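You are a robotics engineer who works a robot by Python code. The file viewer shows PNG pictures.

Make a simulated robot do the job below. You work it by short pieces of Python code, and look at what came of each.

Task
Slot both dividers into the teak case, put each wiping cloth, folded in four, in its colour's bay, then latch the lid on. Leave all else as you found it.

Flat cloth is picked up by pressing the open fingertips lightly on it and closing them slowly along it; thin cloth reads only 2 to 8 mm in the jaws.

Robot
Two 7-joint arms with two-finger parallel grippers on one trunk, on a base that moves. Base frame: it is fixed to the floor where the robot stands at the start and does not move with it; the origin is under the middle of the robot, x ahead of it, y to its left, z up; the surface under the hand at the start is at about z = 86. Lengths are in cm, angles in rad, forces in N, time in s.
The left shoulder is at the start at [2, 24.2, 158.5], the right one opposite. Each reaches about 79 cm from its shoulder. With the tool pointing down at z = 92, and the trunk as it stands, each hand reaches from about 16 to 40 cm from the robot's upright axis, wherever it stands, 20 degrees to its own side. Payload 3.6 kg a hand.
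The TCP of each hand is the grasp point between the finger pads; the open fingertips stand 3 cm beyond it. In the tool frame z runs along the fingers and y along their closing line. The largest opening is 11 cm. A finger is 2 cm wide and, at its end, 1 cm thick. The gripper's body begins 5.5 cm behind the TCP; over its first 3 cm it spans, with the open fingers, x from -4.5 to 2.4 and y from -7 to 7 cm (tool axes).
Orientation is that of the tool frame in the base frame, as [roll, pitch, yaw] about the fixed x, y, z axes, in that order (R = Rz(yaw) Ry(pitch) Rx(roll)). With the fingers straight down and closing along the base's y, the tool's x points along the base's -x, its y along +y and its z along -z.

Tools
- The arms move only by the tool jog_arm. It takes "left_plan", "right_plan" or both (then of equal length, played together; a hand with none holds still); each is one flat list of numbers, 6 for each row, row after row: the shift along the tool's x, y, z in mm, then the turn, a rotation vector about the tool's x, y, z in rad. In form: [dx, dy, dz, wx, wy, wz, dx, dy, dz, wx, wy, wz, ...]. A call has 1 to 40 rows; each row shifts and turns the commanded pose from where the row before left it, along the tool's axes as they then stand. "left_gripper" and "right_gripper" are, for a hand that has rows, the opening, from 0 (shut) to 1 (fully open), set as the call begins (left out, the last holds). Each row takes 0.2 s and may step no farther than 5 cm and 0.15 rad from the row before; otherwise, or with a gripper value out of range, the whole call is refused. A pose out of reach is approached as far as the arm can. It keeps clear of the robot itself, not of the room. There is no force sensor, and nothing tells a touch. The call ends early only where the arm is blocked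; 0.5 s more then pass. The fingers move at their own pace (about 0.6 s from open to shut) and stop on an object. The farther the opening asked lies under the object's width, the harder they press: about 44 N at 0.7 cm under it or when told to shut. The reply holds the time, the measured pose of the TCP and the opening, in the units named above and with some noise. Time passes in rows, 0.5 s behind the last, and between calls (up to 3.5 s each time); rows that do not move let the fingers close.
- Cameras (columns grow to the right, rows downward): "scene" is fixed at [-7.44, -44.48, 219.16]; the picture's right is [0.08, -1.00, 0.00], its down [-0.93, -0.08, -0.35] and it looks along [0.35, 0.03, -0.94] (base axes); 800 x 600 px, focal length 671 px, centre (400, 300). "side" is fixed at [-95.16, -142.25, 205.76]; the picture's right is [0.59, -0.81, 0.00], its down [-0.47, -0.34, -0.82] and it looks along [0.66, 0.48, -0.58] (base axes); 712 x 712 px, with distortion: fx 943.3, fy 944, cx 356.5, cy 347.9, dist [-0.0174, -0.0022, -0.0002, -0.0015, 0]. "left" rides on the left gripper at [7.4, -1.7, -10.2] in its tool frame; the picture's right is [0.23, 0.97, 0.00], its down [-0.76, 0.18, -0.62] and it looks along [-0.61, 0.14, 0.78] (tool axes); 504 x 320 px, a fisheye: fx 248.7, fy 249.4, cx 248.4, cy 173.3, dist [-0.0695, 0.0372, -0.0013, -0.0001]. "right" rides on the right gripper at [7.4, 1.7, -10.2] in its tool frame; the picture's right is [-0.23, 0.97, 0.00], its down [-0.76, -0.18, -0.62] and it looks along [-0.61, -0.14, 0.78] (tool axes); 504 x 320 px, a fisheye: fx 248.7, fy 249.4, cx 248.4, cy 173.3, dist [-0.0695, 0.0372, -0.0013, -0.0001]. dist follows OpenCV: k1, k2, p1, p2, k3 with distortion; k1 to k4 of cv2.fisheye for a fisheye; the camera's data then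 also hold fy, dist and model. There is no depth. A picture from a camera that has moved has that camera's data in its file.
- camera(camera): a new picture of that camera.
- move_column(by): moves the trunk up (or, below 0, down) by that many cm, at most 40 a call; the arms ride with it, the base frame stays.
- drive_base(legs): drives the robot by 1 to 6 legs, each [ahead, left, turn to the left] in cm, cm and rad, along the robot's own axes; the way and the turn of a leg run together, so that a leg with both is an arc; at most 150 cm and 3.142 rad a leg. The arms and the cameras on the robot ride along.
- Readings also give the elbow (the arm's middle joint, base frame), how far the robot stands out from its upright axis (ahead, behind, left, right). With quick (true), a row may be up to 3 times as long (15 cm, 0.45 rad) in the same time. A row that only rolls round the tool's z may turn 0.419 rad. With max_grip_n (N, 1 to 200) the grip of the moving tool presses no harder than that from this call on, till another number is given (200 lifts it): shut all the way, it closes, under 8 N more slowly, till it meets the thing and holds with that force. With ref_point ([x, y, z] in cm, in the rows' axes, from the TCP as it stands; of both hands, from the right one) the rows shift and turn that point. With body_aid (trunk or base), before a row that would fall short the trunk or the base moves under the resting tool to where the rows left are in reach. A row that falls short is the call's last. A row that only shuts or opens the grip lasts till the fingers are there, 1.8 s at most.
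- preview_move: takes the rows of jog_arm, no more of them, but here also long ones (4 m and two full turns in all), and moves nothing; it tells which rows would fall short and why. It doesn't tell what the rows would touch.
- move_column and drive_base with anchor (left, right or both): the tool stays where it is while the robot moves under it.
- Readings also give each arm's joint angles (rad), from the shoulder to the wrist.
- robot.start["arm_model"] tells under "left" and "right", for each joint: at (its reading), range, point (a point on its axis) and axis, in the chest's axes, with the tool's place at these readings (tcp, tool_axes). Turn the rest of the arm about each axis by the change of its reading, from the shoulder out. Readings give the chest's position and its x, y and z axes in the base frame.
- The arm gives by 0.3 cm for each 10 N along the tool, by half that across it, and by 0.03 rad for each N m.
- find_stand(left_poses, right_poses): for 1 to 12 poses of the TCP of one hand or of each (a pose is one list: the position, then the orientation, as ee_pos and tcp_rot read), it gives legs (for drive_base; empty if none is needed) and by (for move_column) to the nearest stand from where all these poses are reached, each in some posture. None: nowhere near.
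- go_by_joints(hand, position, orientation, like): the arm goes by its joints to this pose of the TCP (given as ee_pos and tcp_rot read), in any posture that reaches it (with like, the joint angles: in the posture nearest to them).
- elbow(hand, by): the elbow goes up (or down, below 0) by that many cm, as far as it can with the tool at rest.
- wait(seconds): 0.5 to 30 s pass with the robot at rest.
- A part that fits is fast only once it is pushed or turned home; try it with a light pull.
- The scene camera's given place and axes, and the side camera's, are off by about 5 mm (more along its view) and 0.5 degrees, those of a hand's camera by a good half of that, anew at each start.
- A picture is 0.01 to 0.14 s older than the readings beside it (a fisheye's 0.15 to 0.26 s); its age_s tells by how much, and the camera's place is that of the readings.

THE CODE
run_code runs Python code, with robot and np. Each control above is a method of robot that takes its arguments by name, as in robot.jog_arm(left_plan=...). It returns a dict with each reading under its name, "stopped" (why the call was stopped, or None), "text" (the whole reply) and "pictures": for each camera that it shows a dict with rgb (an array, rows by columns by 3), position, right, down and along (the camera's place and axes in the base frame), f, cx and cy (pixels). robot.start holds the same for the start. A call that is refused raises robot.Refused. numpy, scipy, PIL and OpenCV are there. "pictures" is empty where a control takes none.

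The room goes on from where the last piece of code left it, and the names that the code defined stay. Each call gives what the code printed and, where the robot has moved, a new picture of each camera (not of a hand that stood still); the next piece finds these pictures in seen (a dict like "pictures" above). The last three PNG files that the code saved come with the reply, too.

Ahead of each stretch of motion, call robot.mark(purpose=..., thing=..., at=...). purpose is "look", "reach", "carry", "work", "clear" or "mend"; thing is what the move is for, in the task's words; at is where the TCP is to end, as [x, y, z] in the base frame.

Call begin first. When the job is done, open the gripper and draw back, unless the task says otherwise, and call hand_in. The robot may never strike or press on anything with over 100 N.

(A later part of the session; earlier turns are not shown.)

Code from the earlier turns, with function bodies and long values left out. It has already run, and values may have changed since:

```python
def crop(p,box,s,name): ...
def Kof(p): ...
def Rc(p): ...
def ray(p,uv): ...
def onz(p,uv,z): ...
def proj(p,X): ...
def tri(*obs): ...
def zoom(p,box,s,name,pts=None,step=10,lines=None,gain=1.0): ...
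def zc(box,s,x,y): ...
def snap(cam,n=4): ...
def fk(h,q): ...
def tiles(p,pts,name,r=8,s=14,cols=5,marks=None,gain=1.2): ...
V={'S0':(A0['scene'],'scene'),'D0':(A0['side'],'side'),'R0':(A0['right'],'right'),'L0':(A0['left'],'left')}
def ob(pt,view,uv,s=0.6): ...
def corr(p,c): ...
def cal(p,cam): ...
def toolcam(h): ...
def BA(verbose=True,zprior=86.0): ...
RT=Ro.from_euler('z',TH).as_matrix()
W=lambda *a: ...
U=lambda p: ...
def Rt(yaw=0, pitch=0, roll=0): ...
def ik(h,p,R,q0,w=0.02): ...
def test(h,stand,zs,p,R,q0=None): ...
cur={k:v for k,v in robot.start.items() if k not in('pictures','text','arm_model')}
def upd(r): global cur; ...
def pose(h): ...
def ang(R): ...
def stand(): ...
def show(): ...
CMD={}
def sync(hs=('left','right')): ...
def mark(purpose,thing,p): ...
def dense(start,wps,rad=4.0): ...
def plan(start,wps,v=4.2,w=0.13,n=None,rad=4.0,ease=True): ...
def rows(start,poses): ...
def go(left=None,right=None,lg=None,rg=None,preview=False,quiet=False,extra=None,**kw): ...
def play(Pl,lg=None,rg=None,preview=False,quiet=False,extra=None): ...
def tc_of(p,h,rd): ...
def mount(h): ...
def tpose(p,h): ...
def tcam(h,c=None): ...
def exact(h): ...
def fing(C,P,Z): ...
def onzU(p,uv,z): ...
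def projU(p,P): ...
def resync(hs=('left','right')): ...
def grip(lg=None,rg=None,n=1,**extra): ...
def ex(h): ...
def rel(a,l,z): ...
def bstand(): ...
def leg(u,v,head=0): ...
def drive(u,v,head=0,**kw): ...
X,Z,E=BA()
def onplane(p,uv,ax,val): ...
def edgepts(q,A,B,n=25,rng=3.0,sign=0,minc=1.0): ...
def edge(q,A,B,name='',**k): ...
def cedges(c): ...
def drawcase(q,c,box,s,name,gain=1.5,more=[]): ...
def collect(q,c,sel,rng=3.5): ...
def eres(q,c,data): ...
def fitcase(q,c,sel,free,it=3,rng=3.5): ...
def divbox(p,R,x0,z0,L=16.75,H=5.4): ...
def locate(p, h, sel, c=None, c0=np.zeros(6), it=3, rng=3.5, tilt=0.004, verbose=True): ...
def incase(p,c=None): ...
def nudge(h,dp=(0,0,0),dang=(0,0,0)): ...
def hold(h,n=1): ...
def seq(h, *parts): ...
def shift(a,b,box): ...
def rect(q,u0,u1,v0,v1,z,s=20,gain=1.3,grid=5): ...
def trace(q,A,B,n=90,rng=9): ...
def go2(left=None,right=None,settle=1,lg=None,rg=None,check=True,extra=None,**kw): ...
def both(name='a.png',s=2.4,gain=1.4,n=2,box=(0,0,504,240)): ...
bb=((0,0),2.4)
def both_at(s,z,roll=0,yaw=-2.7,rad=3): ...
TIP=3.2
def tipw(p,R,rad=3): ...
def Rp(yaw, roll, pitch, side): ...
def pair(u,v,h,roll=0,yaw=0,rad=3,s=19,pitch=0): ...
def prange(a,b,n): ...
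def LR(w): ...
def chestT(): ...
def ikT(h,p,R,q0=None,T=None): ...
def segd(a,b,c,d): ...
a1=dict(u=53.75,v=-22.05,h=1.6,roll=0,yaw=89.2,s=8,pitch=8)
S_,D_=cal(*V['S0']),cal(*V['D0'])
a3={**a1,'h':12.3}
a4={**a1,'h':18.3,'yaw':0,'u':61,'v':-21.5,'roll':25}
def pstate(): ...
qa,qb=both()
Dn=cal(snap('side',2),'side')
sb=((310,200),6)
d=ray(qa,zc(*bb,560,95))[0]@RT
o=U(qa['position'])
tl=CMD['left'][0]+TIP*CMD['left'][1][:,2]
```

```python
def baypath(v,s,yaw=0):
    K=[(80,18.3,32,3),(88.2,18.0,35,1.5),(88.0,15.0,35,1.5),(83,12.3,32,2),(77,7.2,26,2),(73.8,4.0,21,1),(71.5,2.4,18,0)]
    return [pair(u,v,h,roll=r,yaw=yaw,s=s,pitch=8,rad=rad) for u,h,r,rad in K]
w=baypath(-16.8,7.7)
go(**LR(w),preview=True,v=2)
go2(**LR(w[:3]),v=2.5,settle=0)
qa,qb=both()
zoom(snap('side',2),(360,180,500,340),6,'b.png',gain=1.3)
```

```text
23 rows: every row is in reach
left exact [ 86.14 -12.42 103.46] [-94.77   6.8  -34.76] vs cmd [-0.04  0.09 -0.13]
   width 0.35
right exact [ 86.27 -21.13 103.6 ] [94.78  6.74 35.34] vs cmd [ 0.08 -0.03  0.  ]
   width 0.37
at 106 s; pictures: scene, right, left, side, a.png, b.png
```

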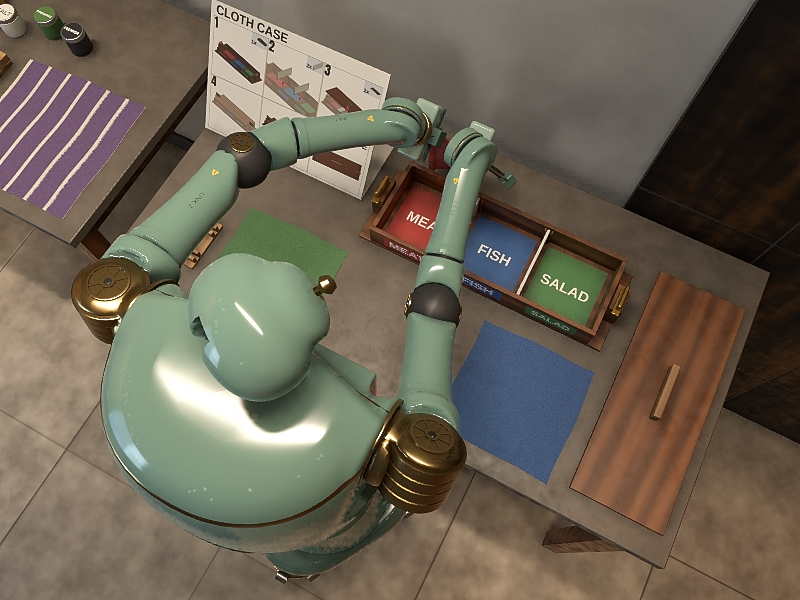

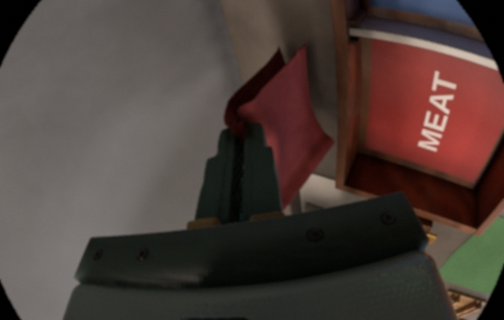

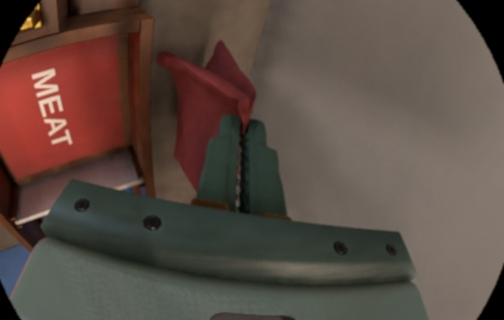

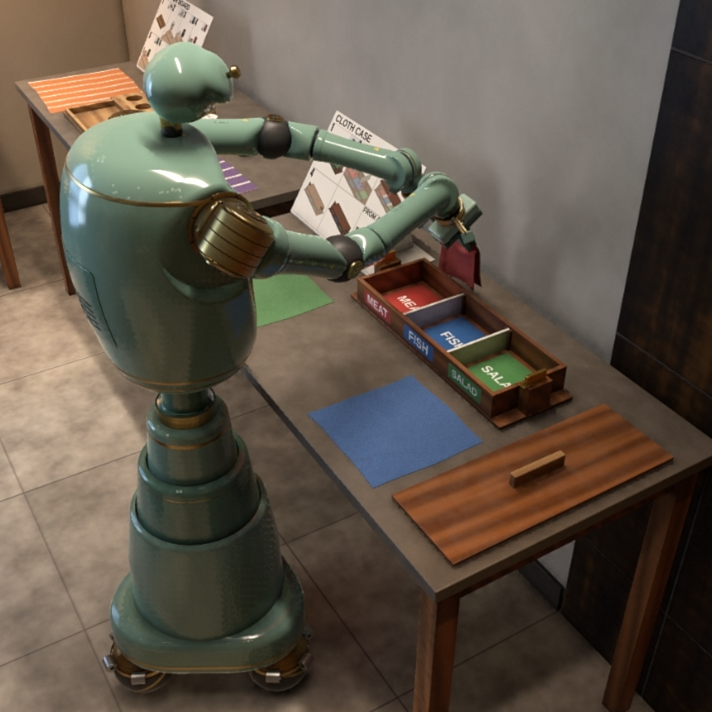

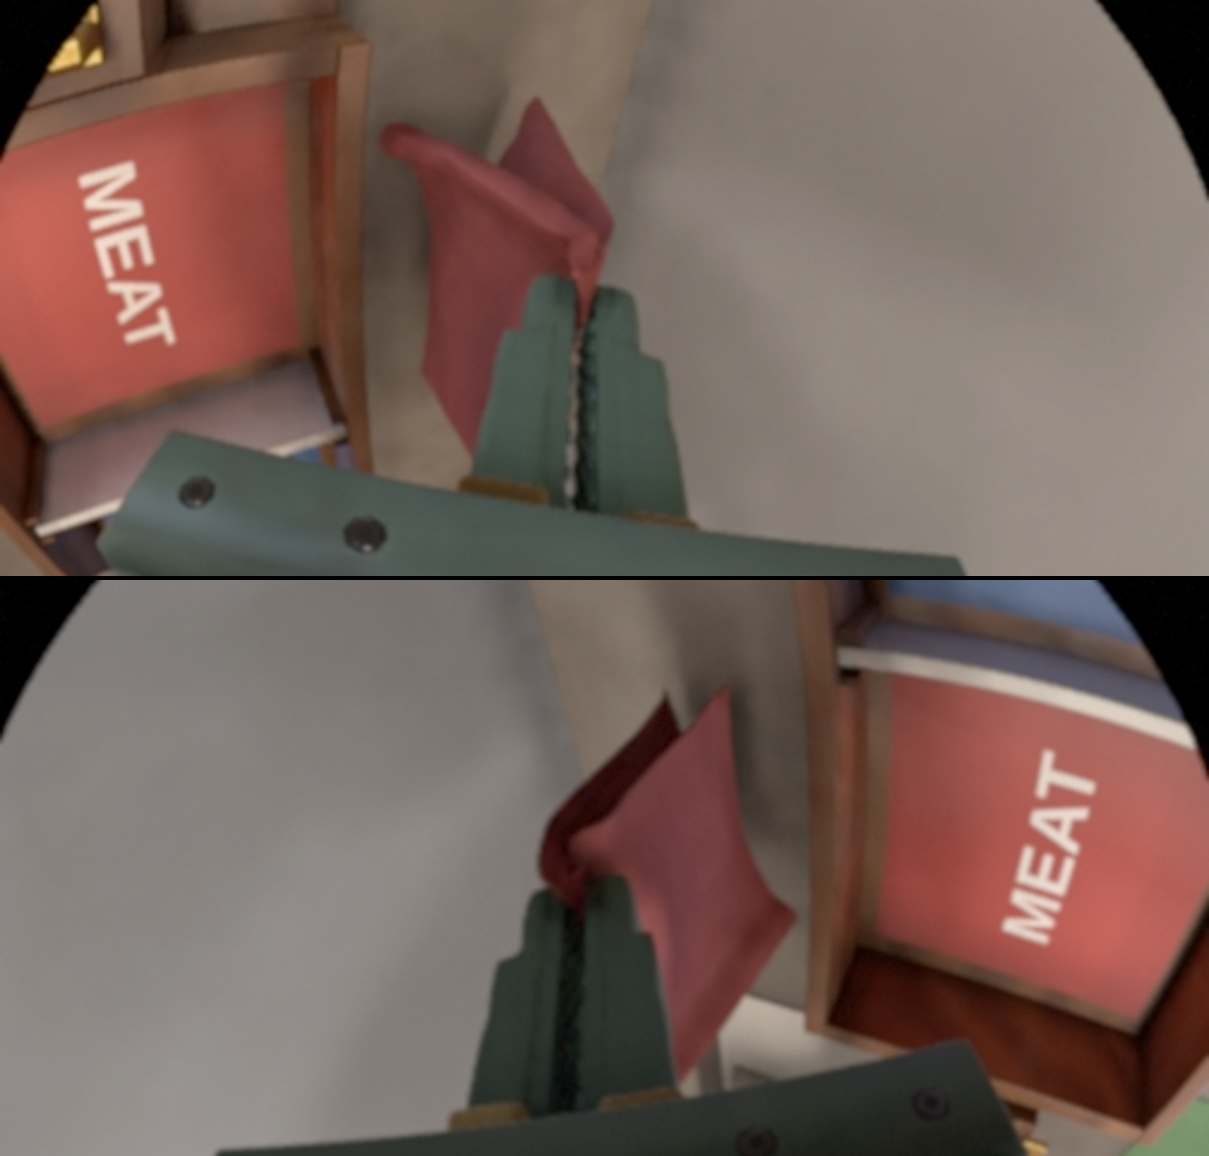

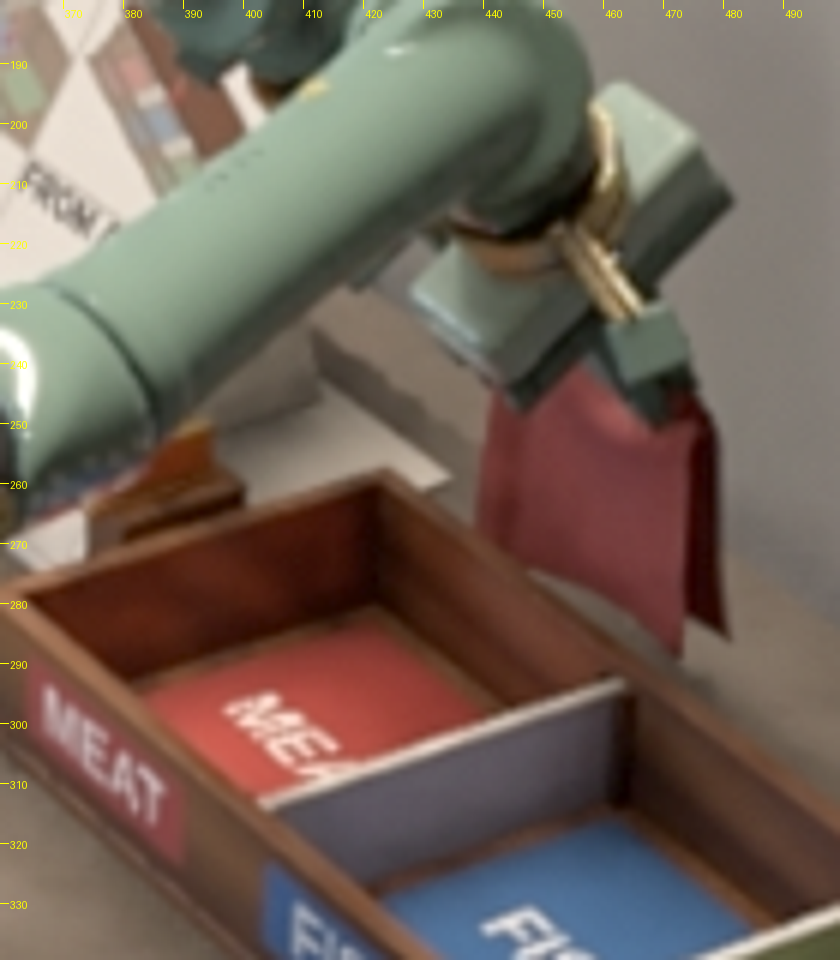

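```python
go2(**LR(w[3:]),v=1.4,settle=2)
qa,qb=both()
zoom(snap('side',2),(340,210,480,340),7,'b.png',gain=1.3)
```

```text
left exact [ 70.59 -12.39  91.45] [-92.47   7.76 -17.84] vs cmd [0.06 0.11 0.04]
   width 0.35
right exact [ 70.5  -21.19  91.34] [92.62  7.89 18.43] vs cmd [-0.02 -0.09 -0.08]
   width 0.37
at 111 s; pictures: scene, right, left, side, a.png, b.png
```

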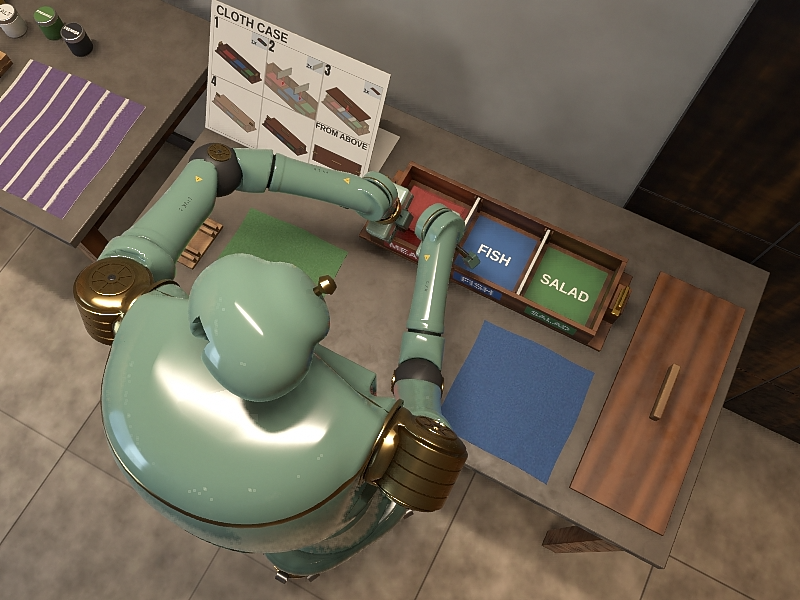

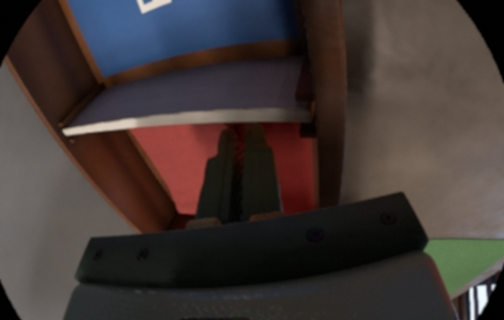

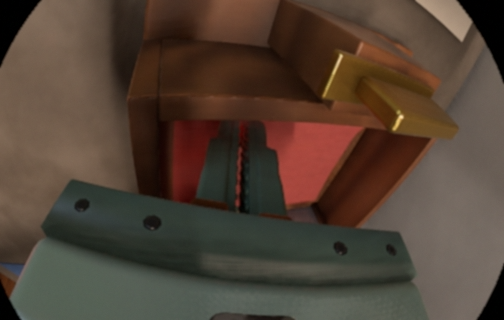

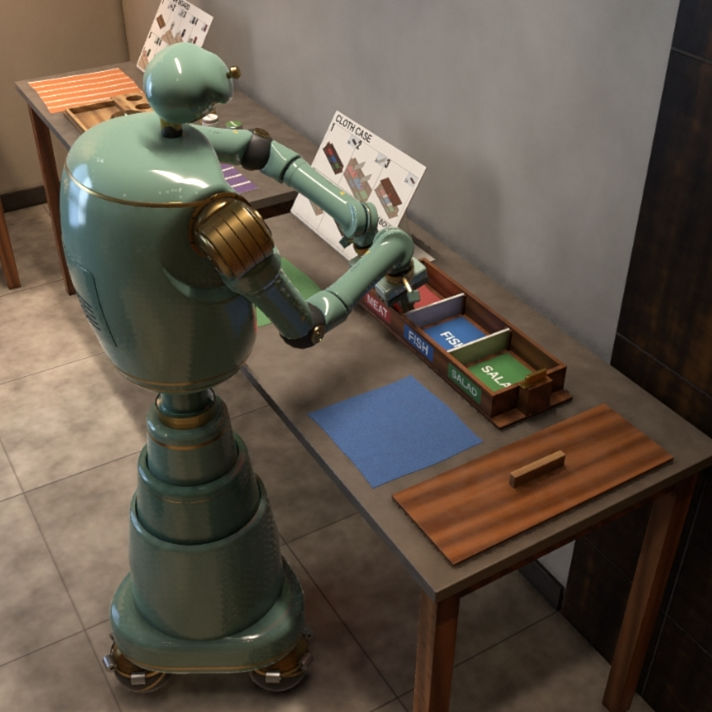

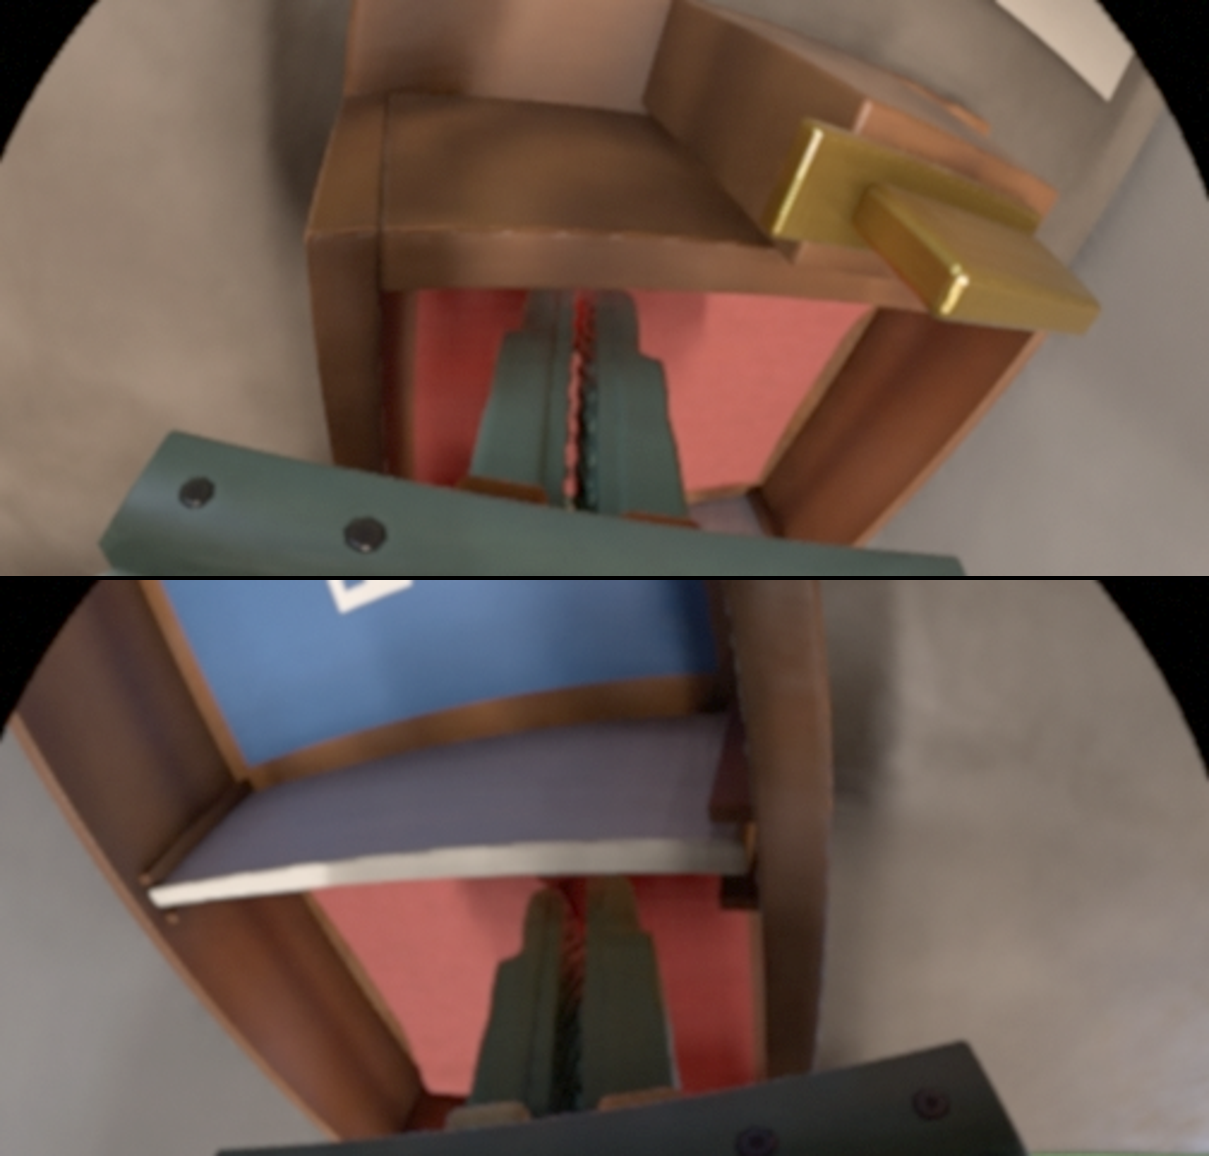

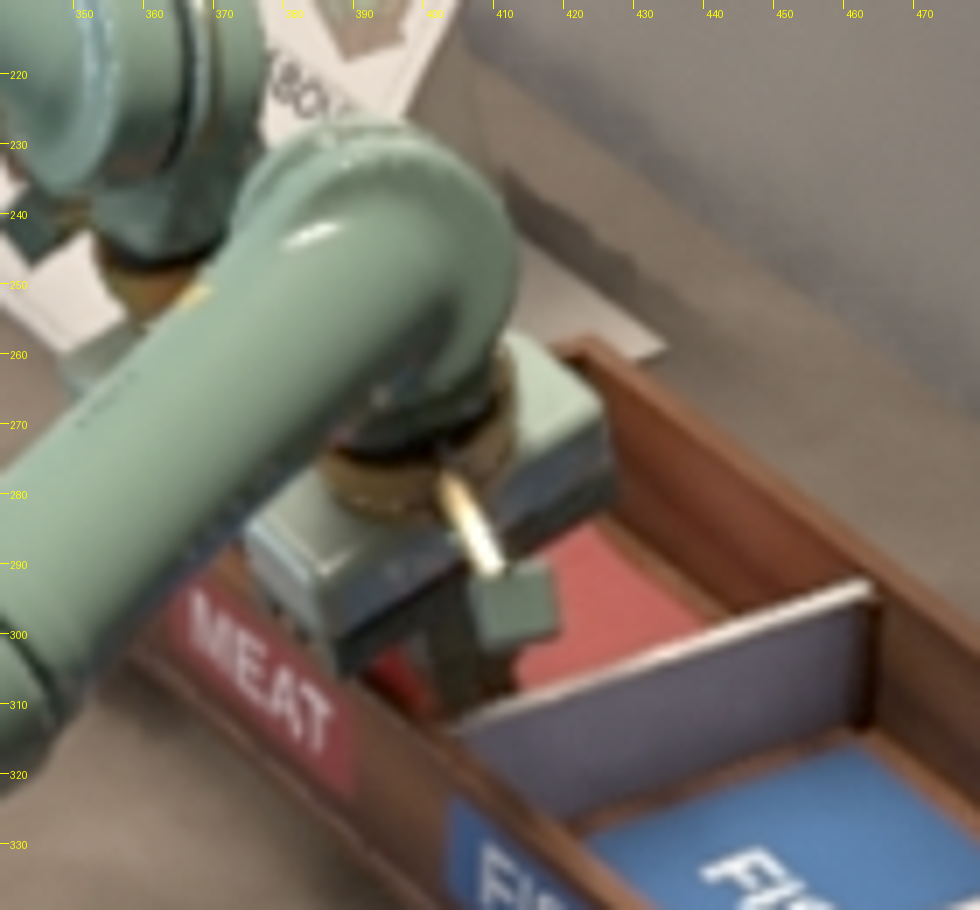

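```python
def bayrelease(v,s,thing):
    mark('clear',thing,(70,v+5,100))
    play({h:hold(h) for h in('left','right')},lg=1.4,rg=1.4,quiet=True)
    w=[pair(69.9,v,3.5,roll=3,s=s,pitch=8,rad=1),pair(70.0,v,7.5,roll=0,s=s,pitch=6,rad=1.5),pair(70,v,11.5,roll=0,s=s+3,pitch=2)]
    go2(**LR(w),v=1.8,w=.09,settle=1)
bayrelease(-16.8,7.7,'red wiping cloth')
qa,qb=both()
zoom(snap('side',2),(340,210,480,340),7,'b.png',gain=1.3)
```

```text
left exact [ 70.13 -11.23 100.71] [-90.15   2.24   0.27] vs cmd [0.13 0.11 0.01]
   width 1.45
right exact [ 70.07 -22.39 100.72] [90.04  2.09  0.02] vs cmd [ 0.07 -0.12  0.02]
   width 1.38
at 114 s; pictures: scene, right, left, side, a.png, b.png
```

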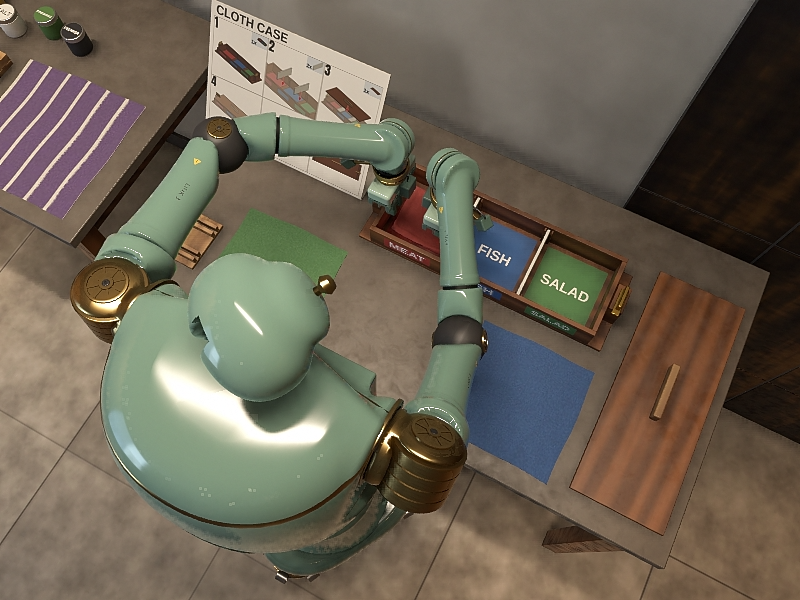

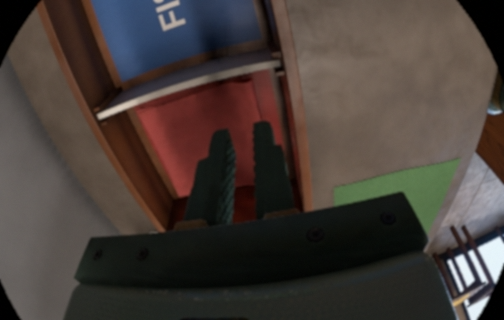

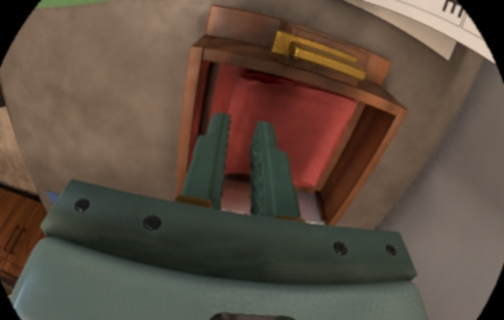

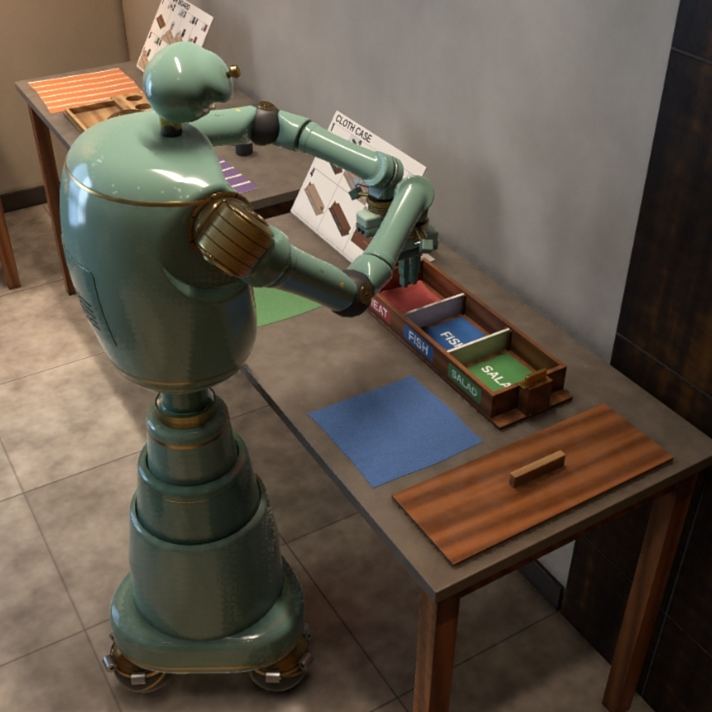

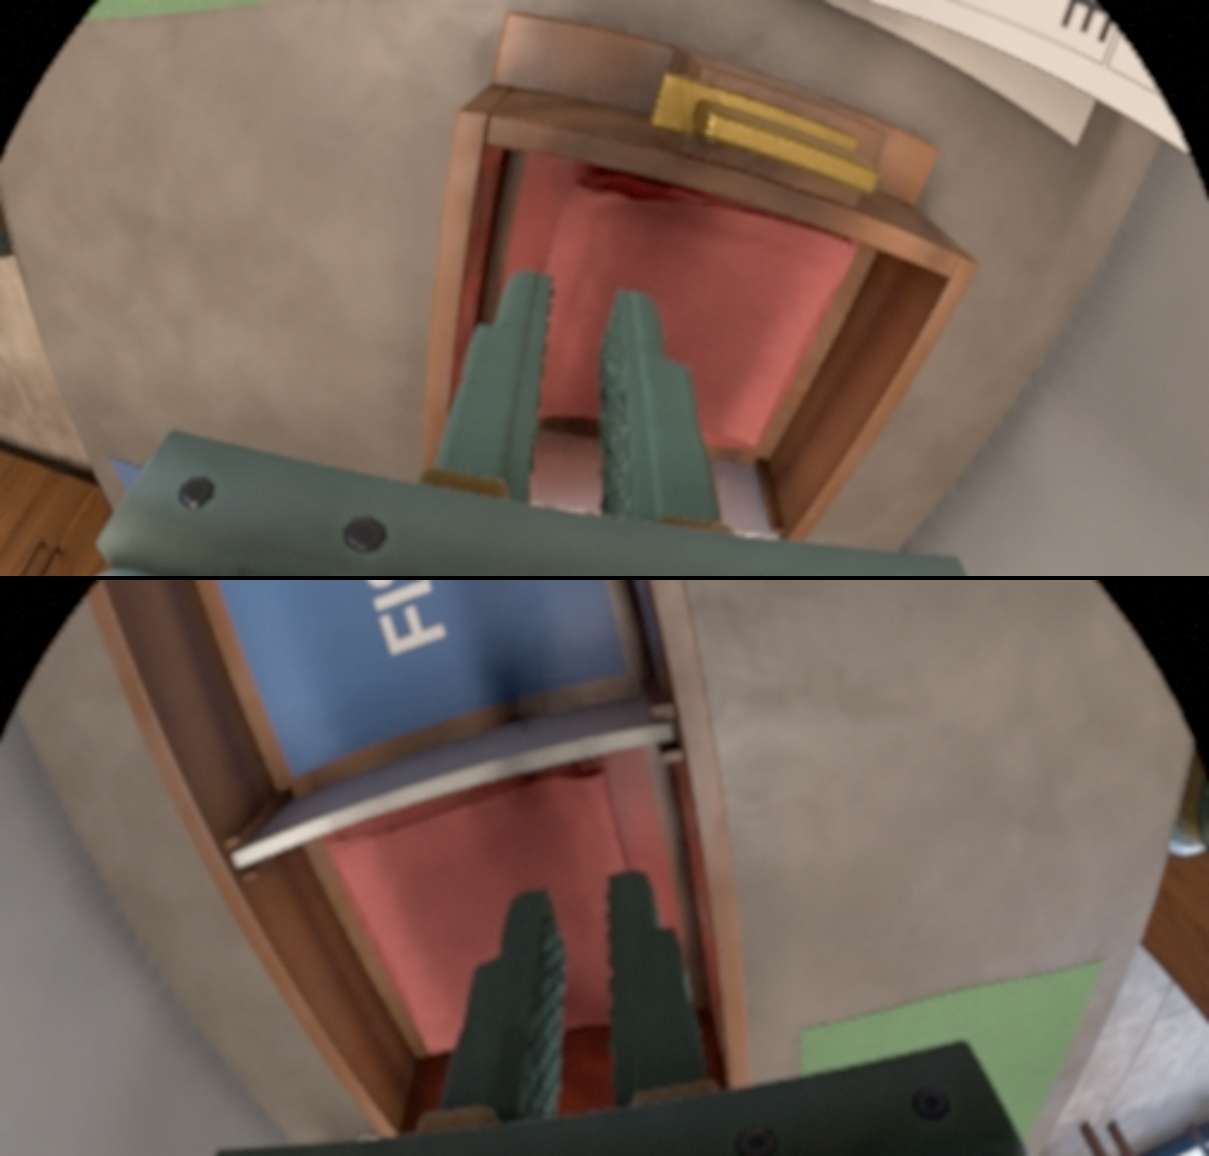

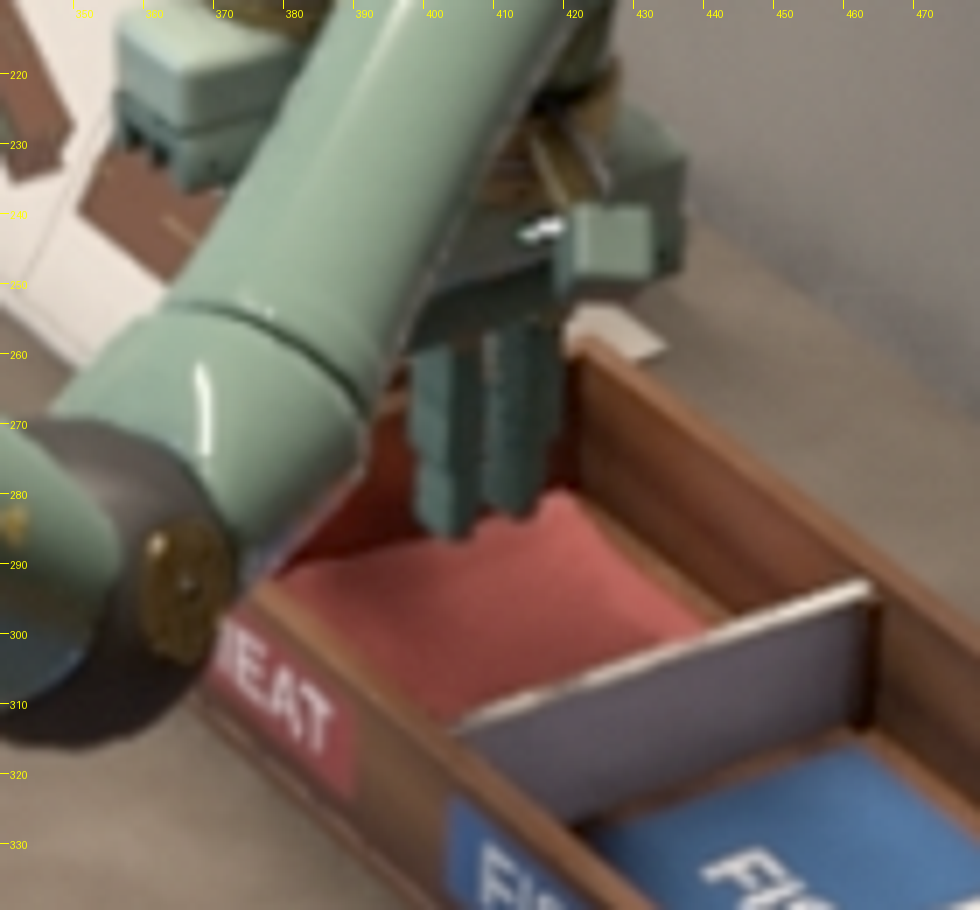

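```python
for k in('gFL','gFR','gNR','gNL'): print(k,U(X[k]))
mark('reach','green wiping cloth',(48.3,17.2,89.1))
b,hd=bstand()
go2(**LR([pair(62,b[1],10.5,s=15),pair(b[0]+35.6,b[1],6,s=19,yaw=1.3)]),lg=5,rg=5,settle=0)
r=drive(13,7.7)
print(pstate())
qa,qb=both()
Sn=cal(snap('scene',6),'scene'); rect(Sn,63,87,-28,-4,87.4,s=40).save('b.png')
```

```text
gFL [60.7  20.61 85.88]
gFR [61.4  -4.44 85.88]
gNR [36.18 -5.   85.88]
gNL [35.57 20.   85.88]
left exact [53.46 -6.88 95.34] [-88.53  -0.09   0.26] vs cmd [-0.14  0.23  0.14]
   width 5.05
right exact [ 54.08 -26.12  95.25] [91.29  0.07  0.32] vs cmd [ 0.05 -0.02  0.05]
   width 4.98
left [48.14 17.75 95.35] [-88.43   0.06   0.26] w 5.05 q [ 1.46  0.48 -1.93  1.97  1.68 -1.47  0.44] elb [ 45.48  44.74 124.58]
right [48.77 -1.36 95.44] [91.38  0.17  0.15] w 4.98 q [ 0.47  0.25 -0.74  1.96  2.38  2.83  1.19] elb [ 31.32 -21.77 103.37]
chest [ 15.17   8.35 130.52] head 0.19 t 118.0
base [12.82  8.02]
tips [48.12 17.66 91.9 ] [48.82 -1.46 92.25]
(array([48.47,  8.1 , 92.07]), np.float64(19.13341100693187), np.float64(2.088678770193058))
at 118 s; pictures: scene, right, left, side, a.png, b.png
```

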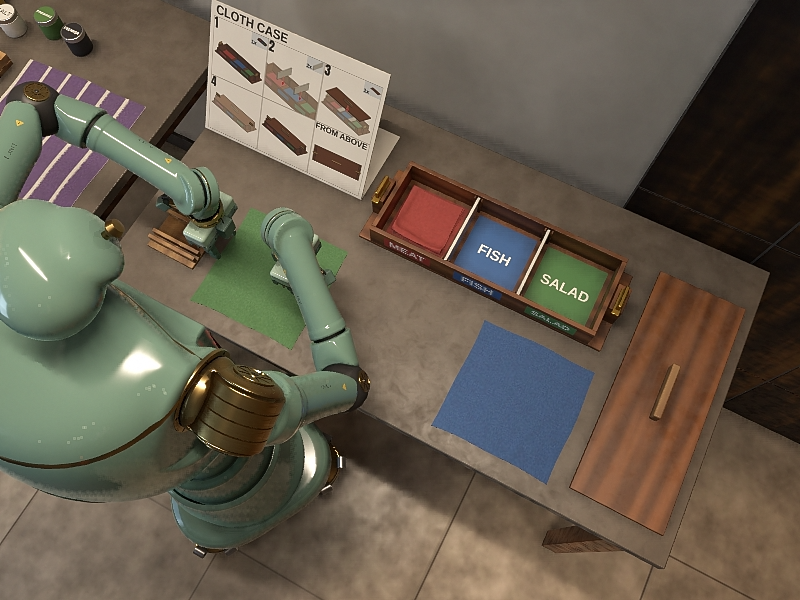

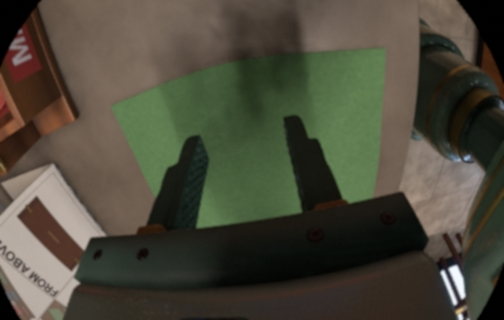

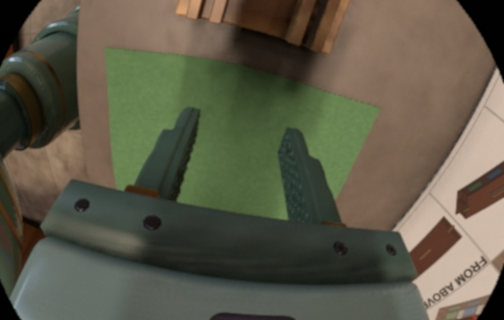

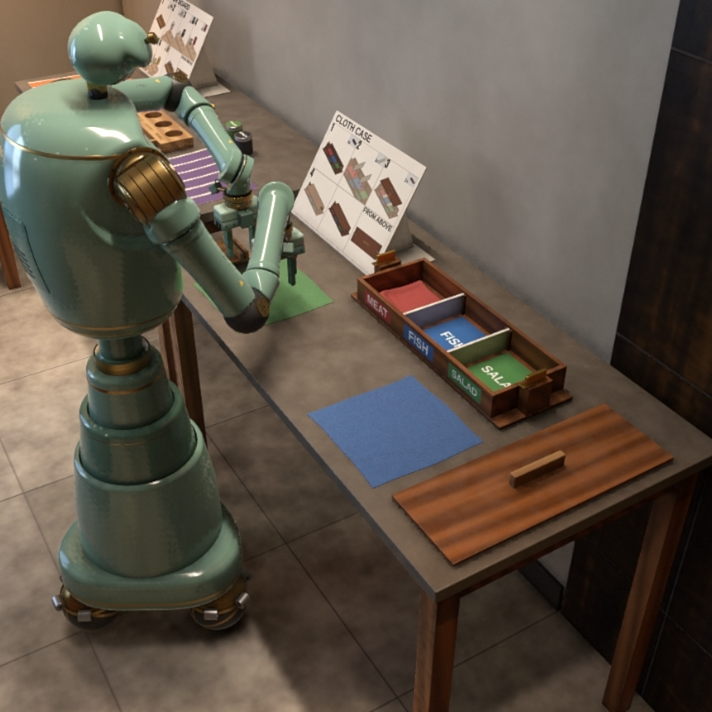

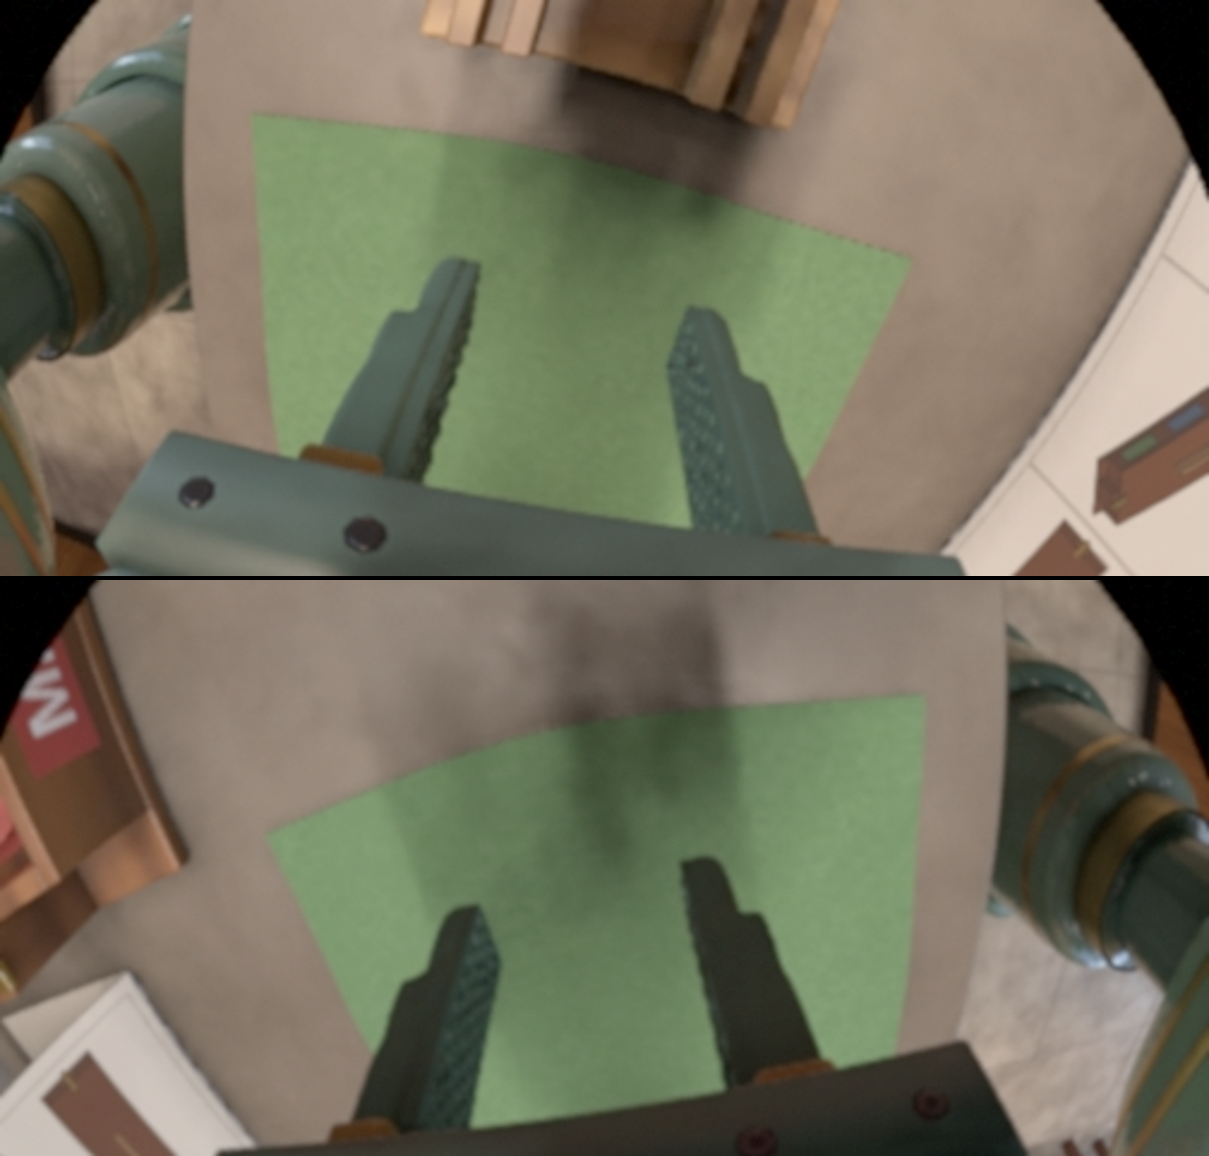

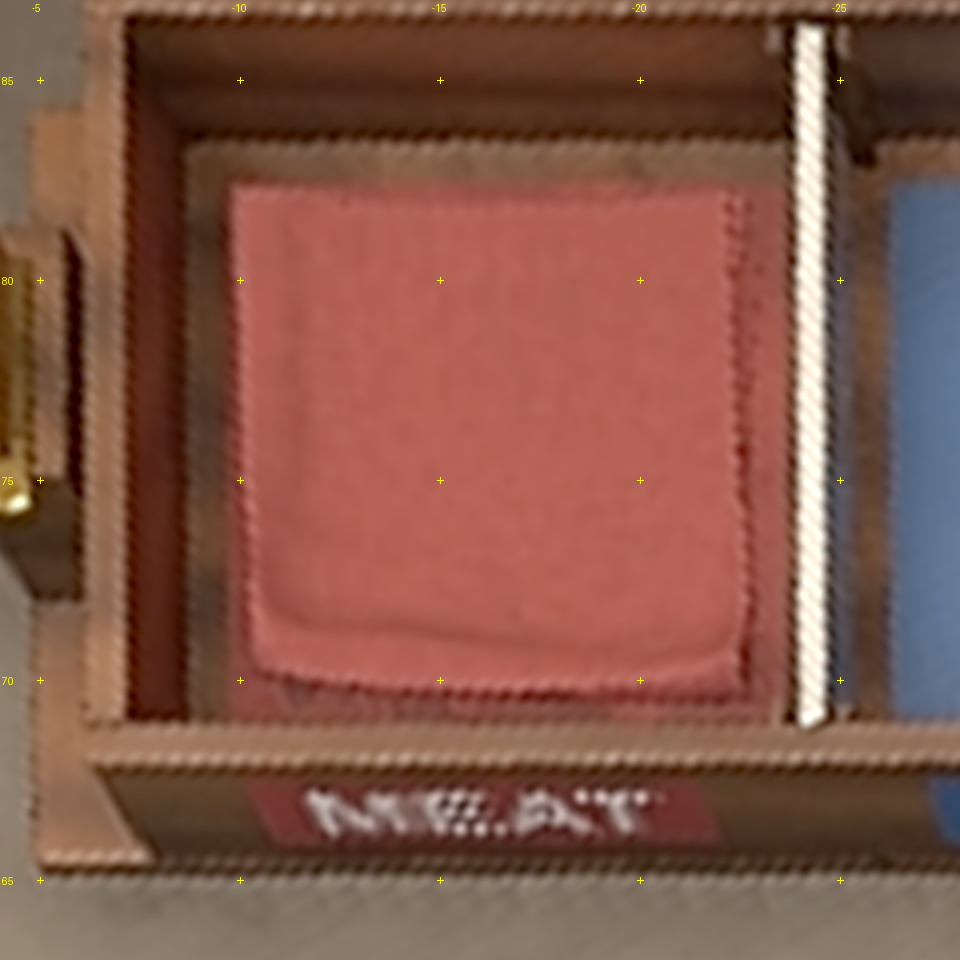

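```python
cl=onzU(qa,[zc(*bb,250,113),zc(*bb,913,261)],85.9); cr=onzU(qb,[zc(*bb,926,693-580),zc(*bb,265,834-580)],85.9); print(cl,cr,cl.mean(0),cr.mean(0))
def settle_cmd():
    # take the steady error of the resting arms into the tracked command
    for h in('left','right'):
        p,R=exact(h); CMD[h]=(p,R)
def pinch(a,thing,over=.2,hc=0.0,steps=(4.0,3.0,1.8,0)):
    mark('reach',thing,pair(**{**a,'h':hc})[0][0])
    go2(**LR([pair(**{**a,'h':hc+.7})]),v=2.5,settle=1,lg=5,rg=5); settle_cmd()
    mark('work',thing,pair(**{**a,'h':hc})[0][0])
    go2(**LR([pair(**{**a,'h':hc-over})]),n=2,settle=0,check=False)
    for w in steps: play({h:hold(h) for h in('left','right')},lg=w,rg=w,quiet=True)
    ex('left');ex('right'); print(cur['left_width'],cur['right_width'],cur['clock'])
g0=dict(u=48.55,v=7.65,h=0,roll=0,yaw=1.4,s=19.2,pitch=0)
pinch(g0,'green wiping cloth',hc=-.05)
qa,qb=both()
```

```text
[[35.42 19.98 85.9 ]
 [60.36 20.37 85.9 ]] [[35.92 -4.83 85.9 ]
 [61.29 -4.28 85.9 ]] [47.89 20.18 85.9 ] [48.6  -4.56 85.9 ]
left exact [48.49 17.14 89.91] [-88.41  -0.09   0.32] vs cmd [ 0.18 -0.1   0.06]
   width 5.05
right exact [48.79 -2.06 89.75] [91.41  0.02  0.11] vs cmd [ 0.   -0.11 -0.1 ]
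   width 4.98
left exact [48.15 17.32 89.19] [-89.03   0.08  -0.32] vs cmd [-0.17  0.08  0.24]
   width 5.04
right exact [48.78 -1.73 89.16] [91.39  0.08  0.08] vs cmd [-0.01  0.22  0.21]
   width 4.98
left exact [48.33 17.21 89.2 ] [-88.86  -0.01  -0.33] vs cmd [ 0.01 -0.03  0.25]
right exact [48.69 -1.7  89.16] [91.46  0.22  0.25] vs cmd [-0.09  0.24  0.21]
0.25 0.23 127.7
at 128 s; pictures: scene, right, left, side, a.png
```

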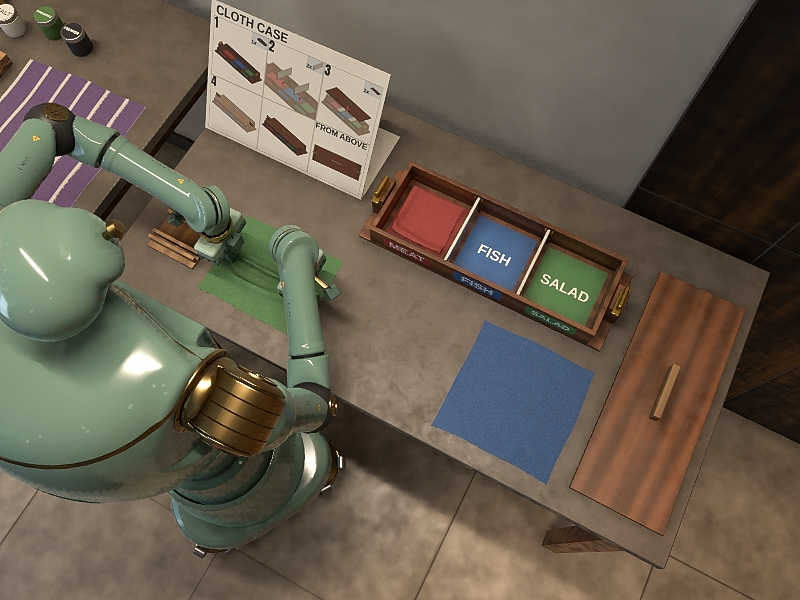

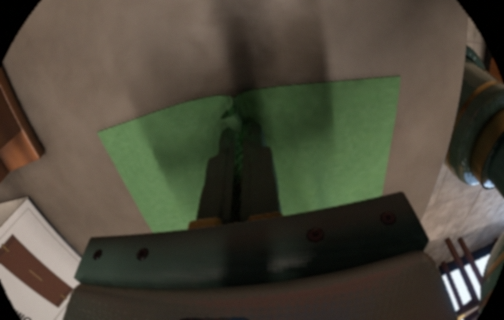

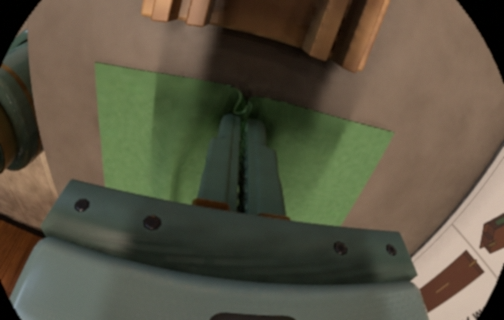

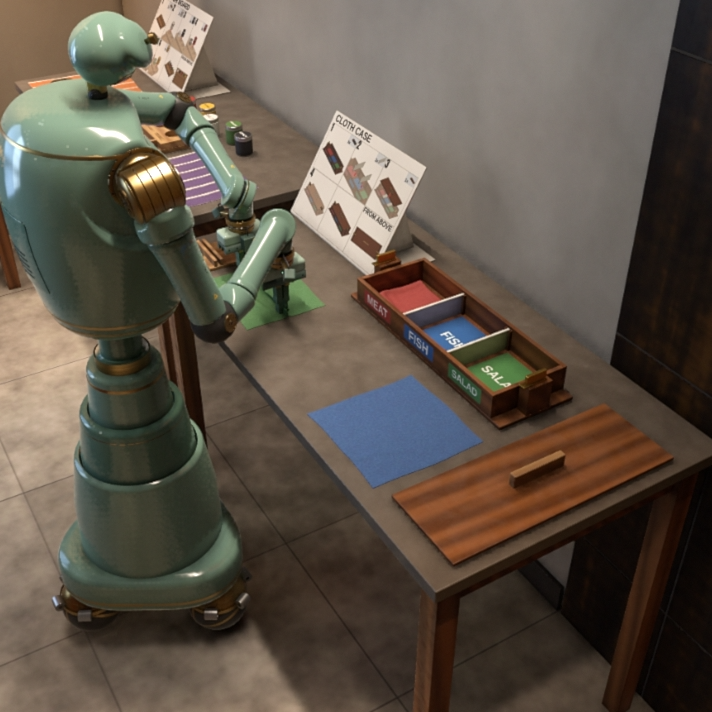

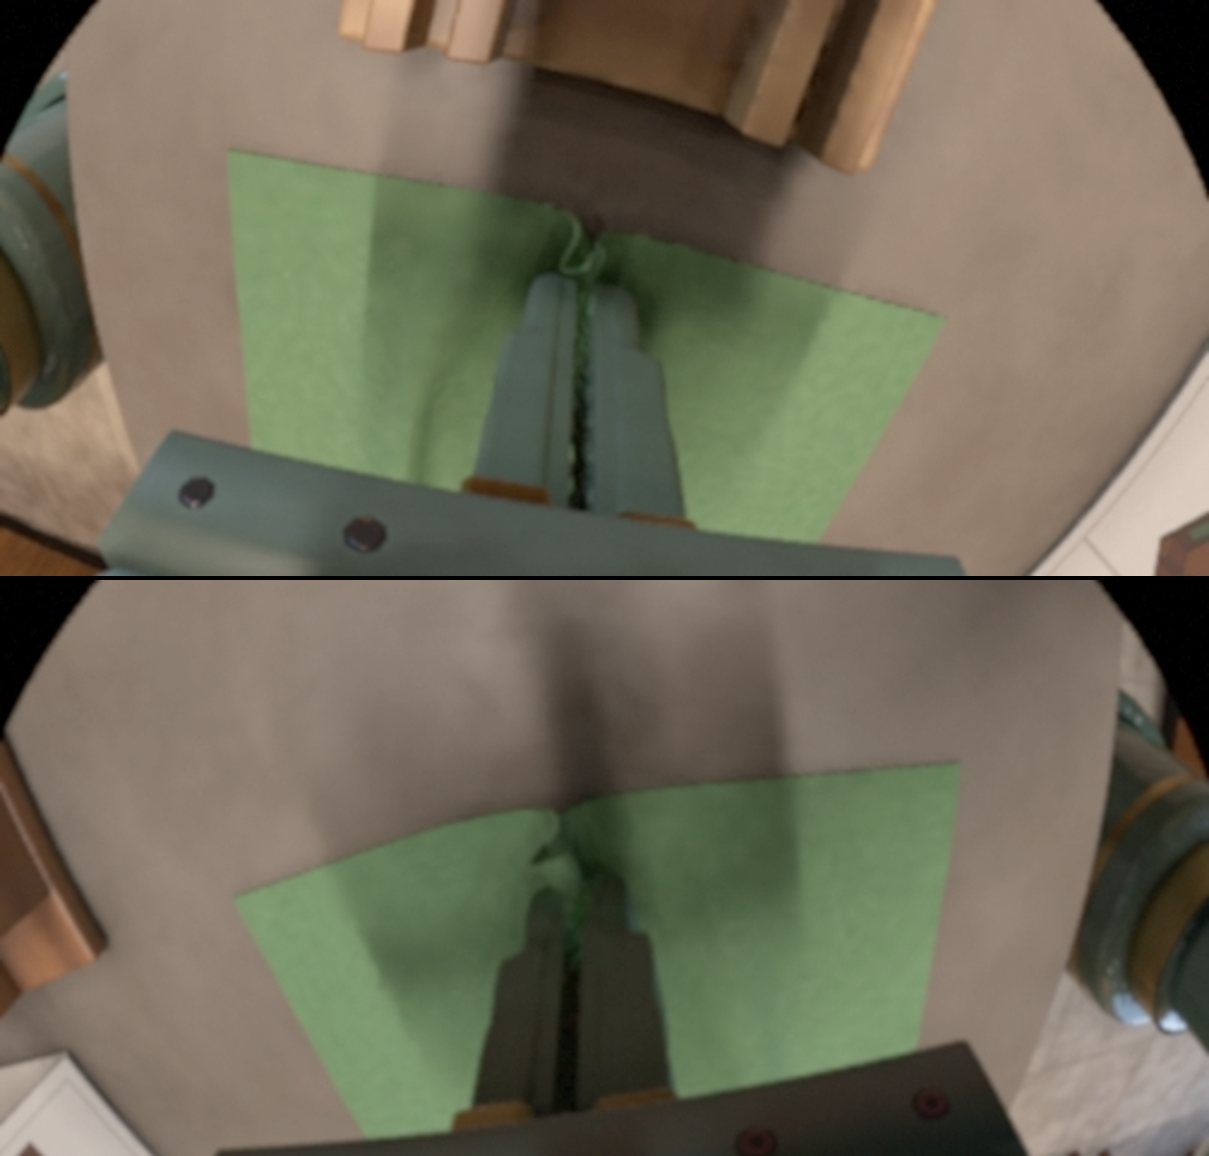

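```python
print(onzU(qa,[zc(*bb,227,149),zc(*bb,948,318)],85.9),onzU(qb,[zc(*bb,961,760-580),zc(*bb,232,897-580)],85.9))
c,s_,y_=pstate(); gS=s_
mark('work','green wiping cloth',(60.5,17,101.3))
go2(**LR([pair(51.5,7.7,7.8,s=gS,yaw=1),pair(60.5,7.7,12.3,s=gS,yaw=0)]),v=2,settle=1)
qa,qb=both()
zoom(snap('side',2),(260,180,380,330),7,'b.png',gain=1.3)
```

```text
[[38.59 20.09 85.9 ]
 [58.57 20.02 85.9 ]] [[38.32 -4.59 85.9 ]
 [58.71 -4.55 85.9 ]]
tips [48.32 17.25 85.75] [48.78 -1.95 85.75]
left exact [ 60.34  17.26 101.68] [-89.8    0.05  -0.25] vs cmd [-0.16 -0.04  0.18]
   width 0.25
right exact [ 60.43  -1.75 101.37] [89.98  0.07 -0.24] vs cmd [-0.07  0.15 -0.13]
   width 0.23
at 131 s; pictures: scene, right, left, side, a.png, b.png
```

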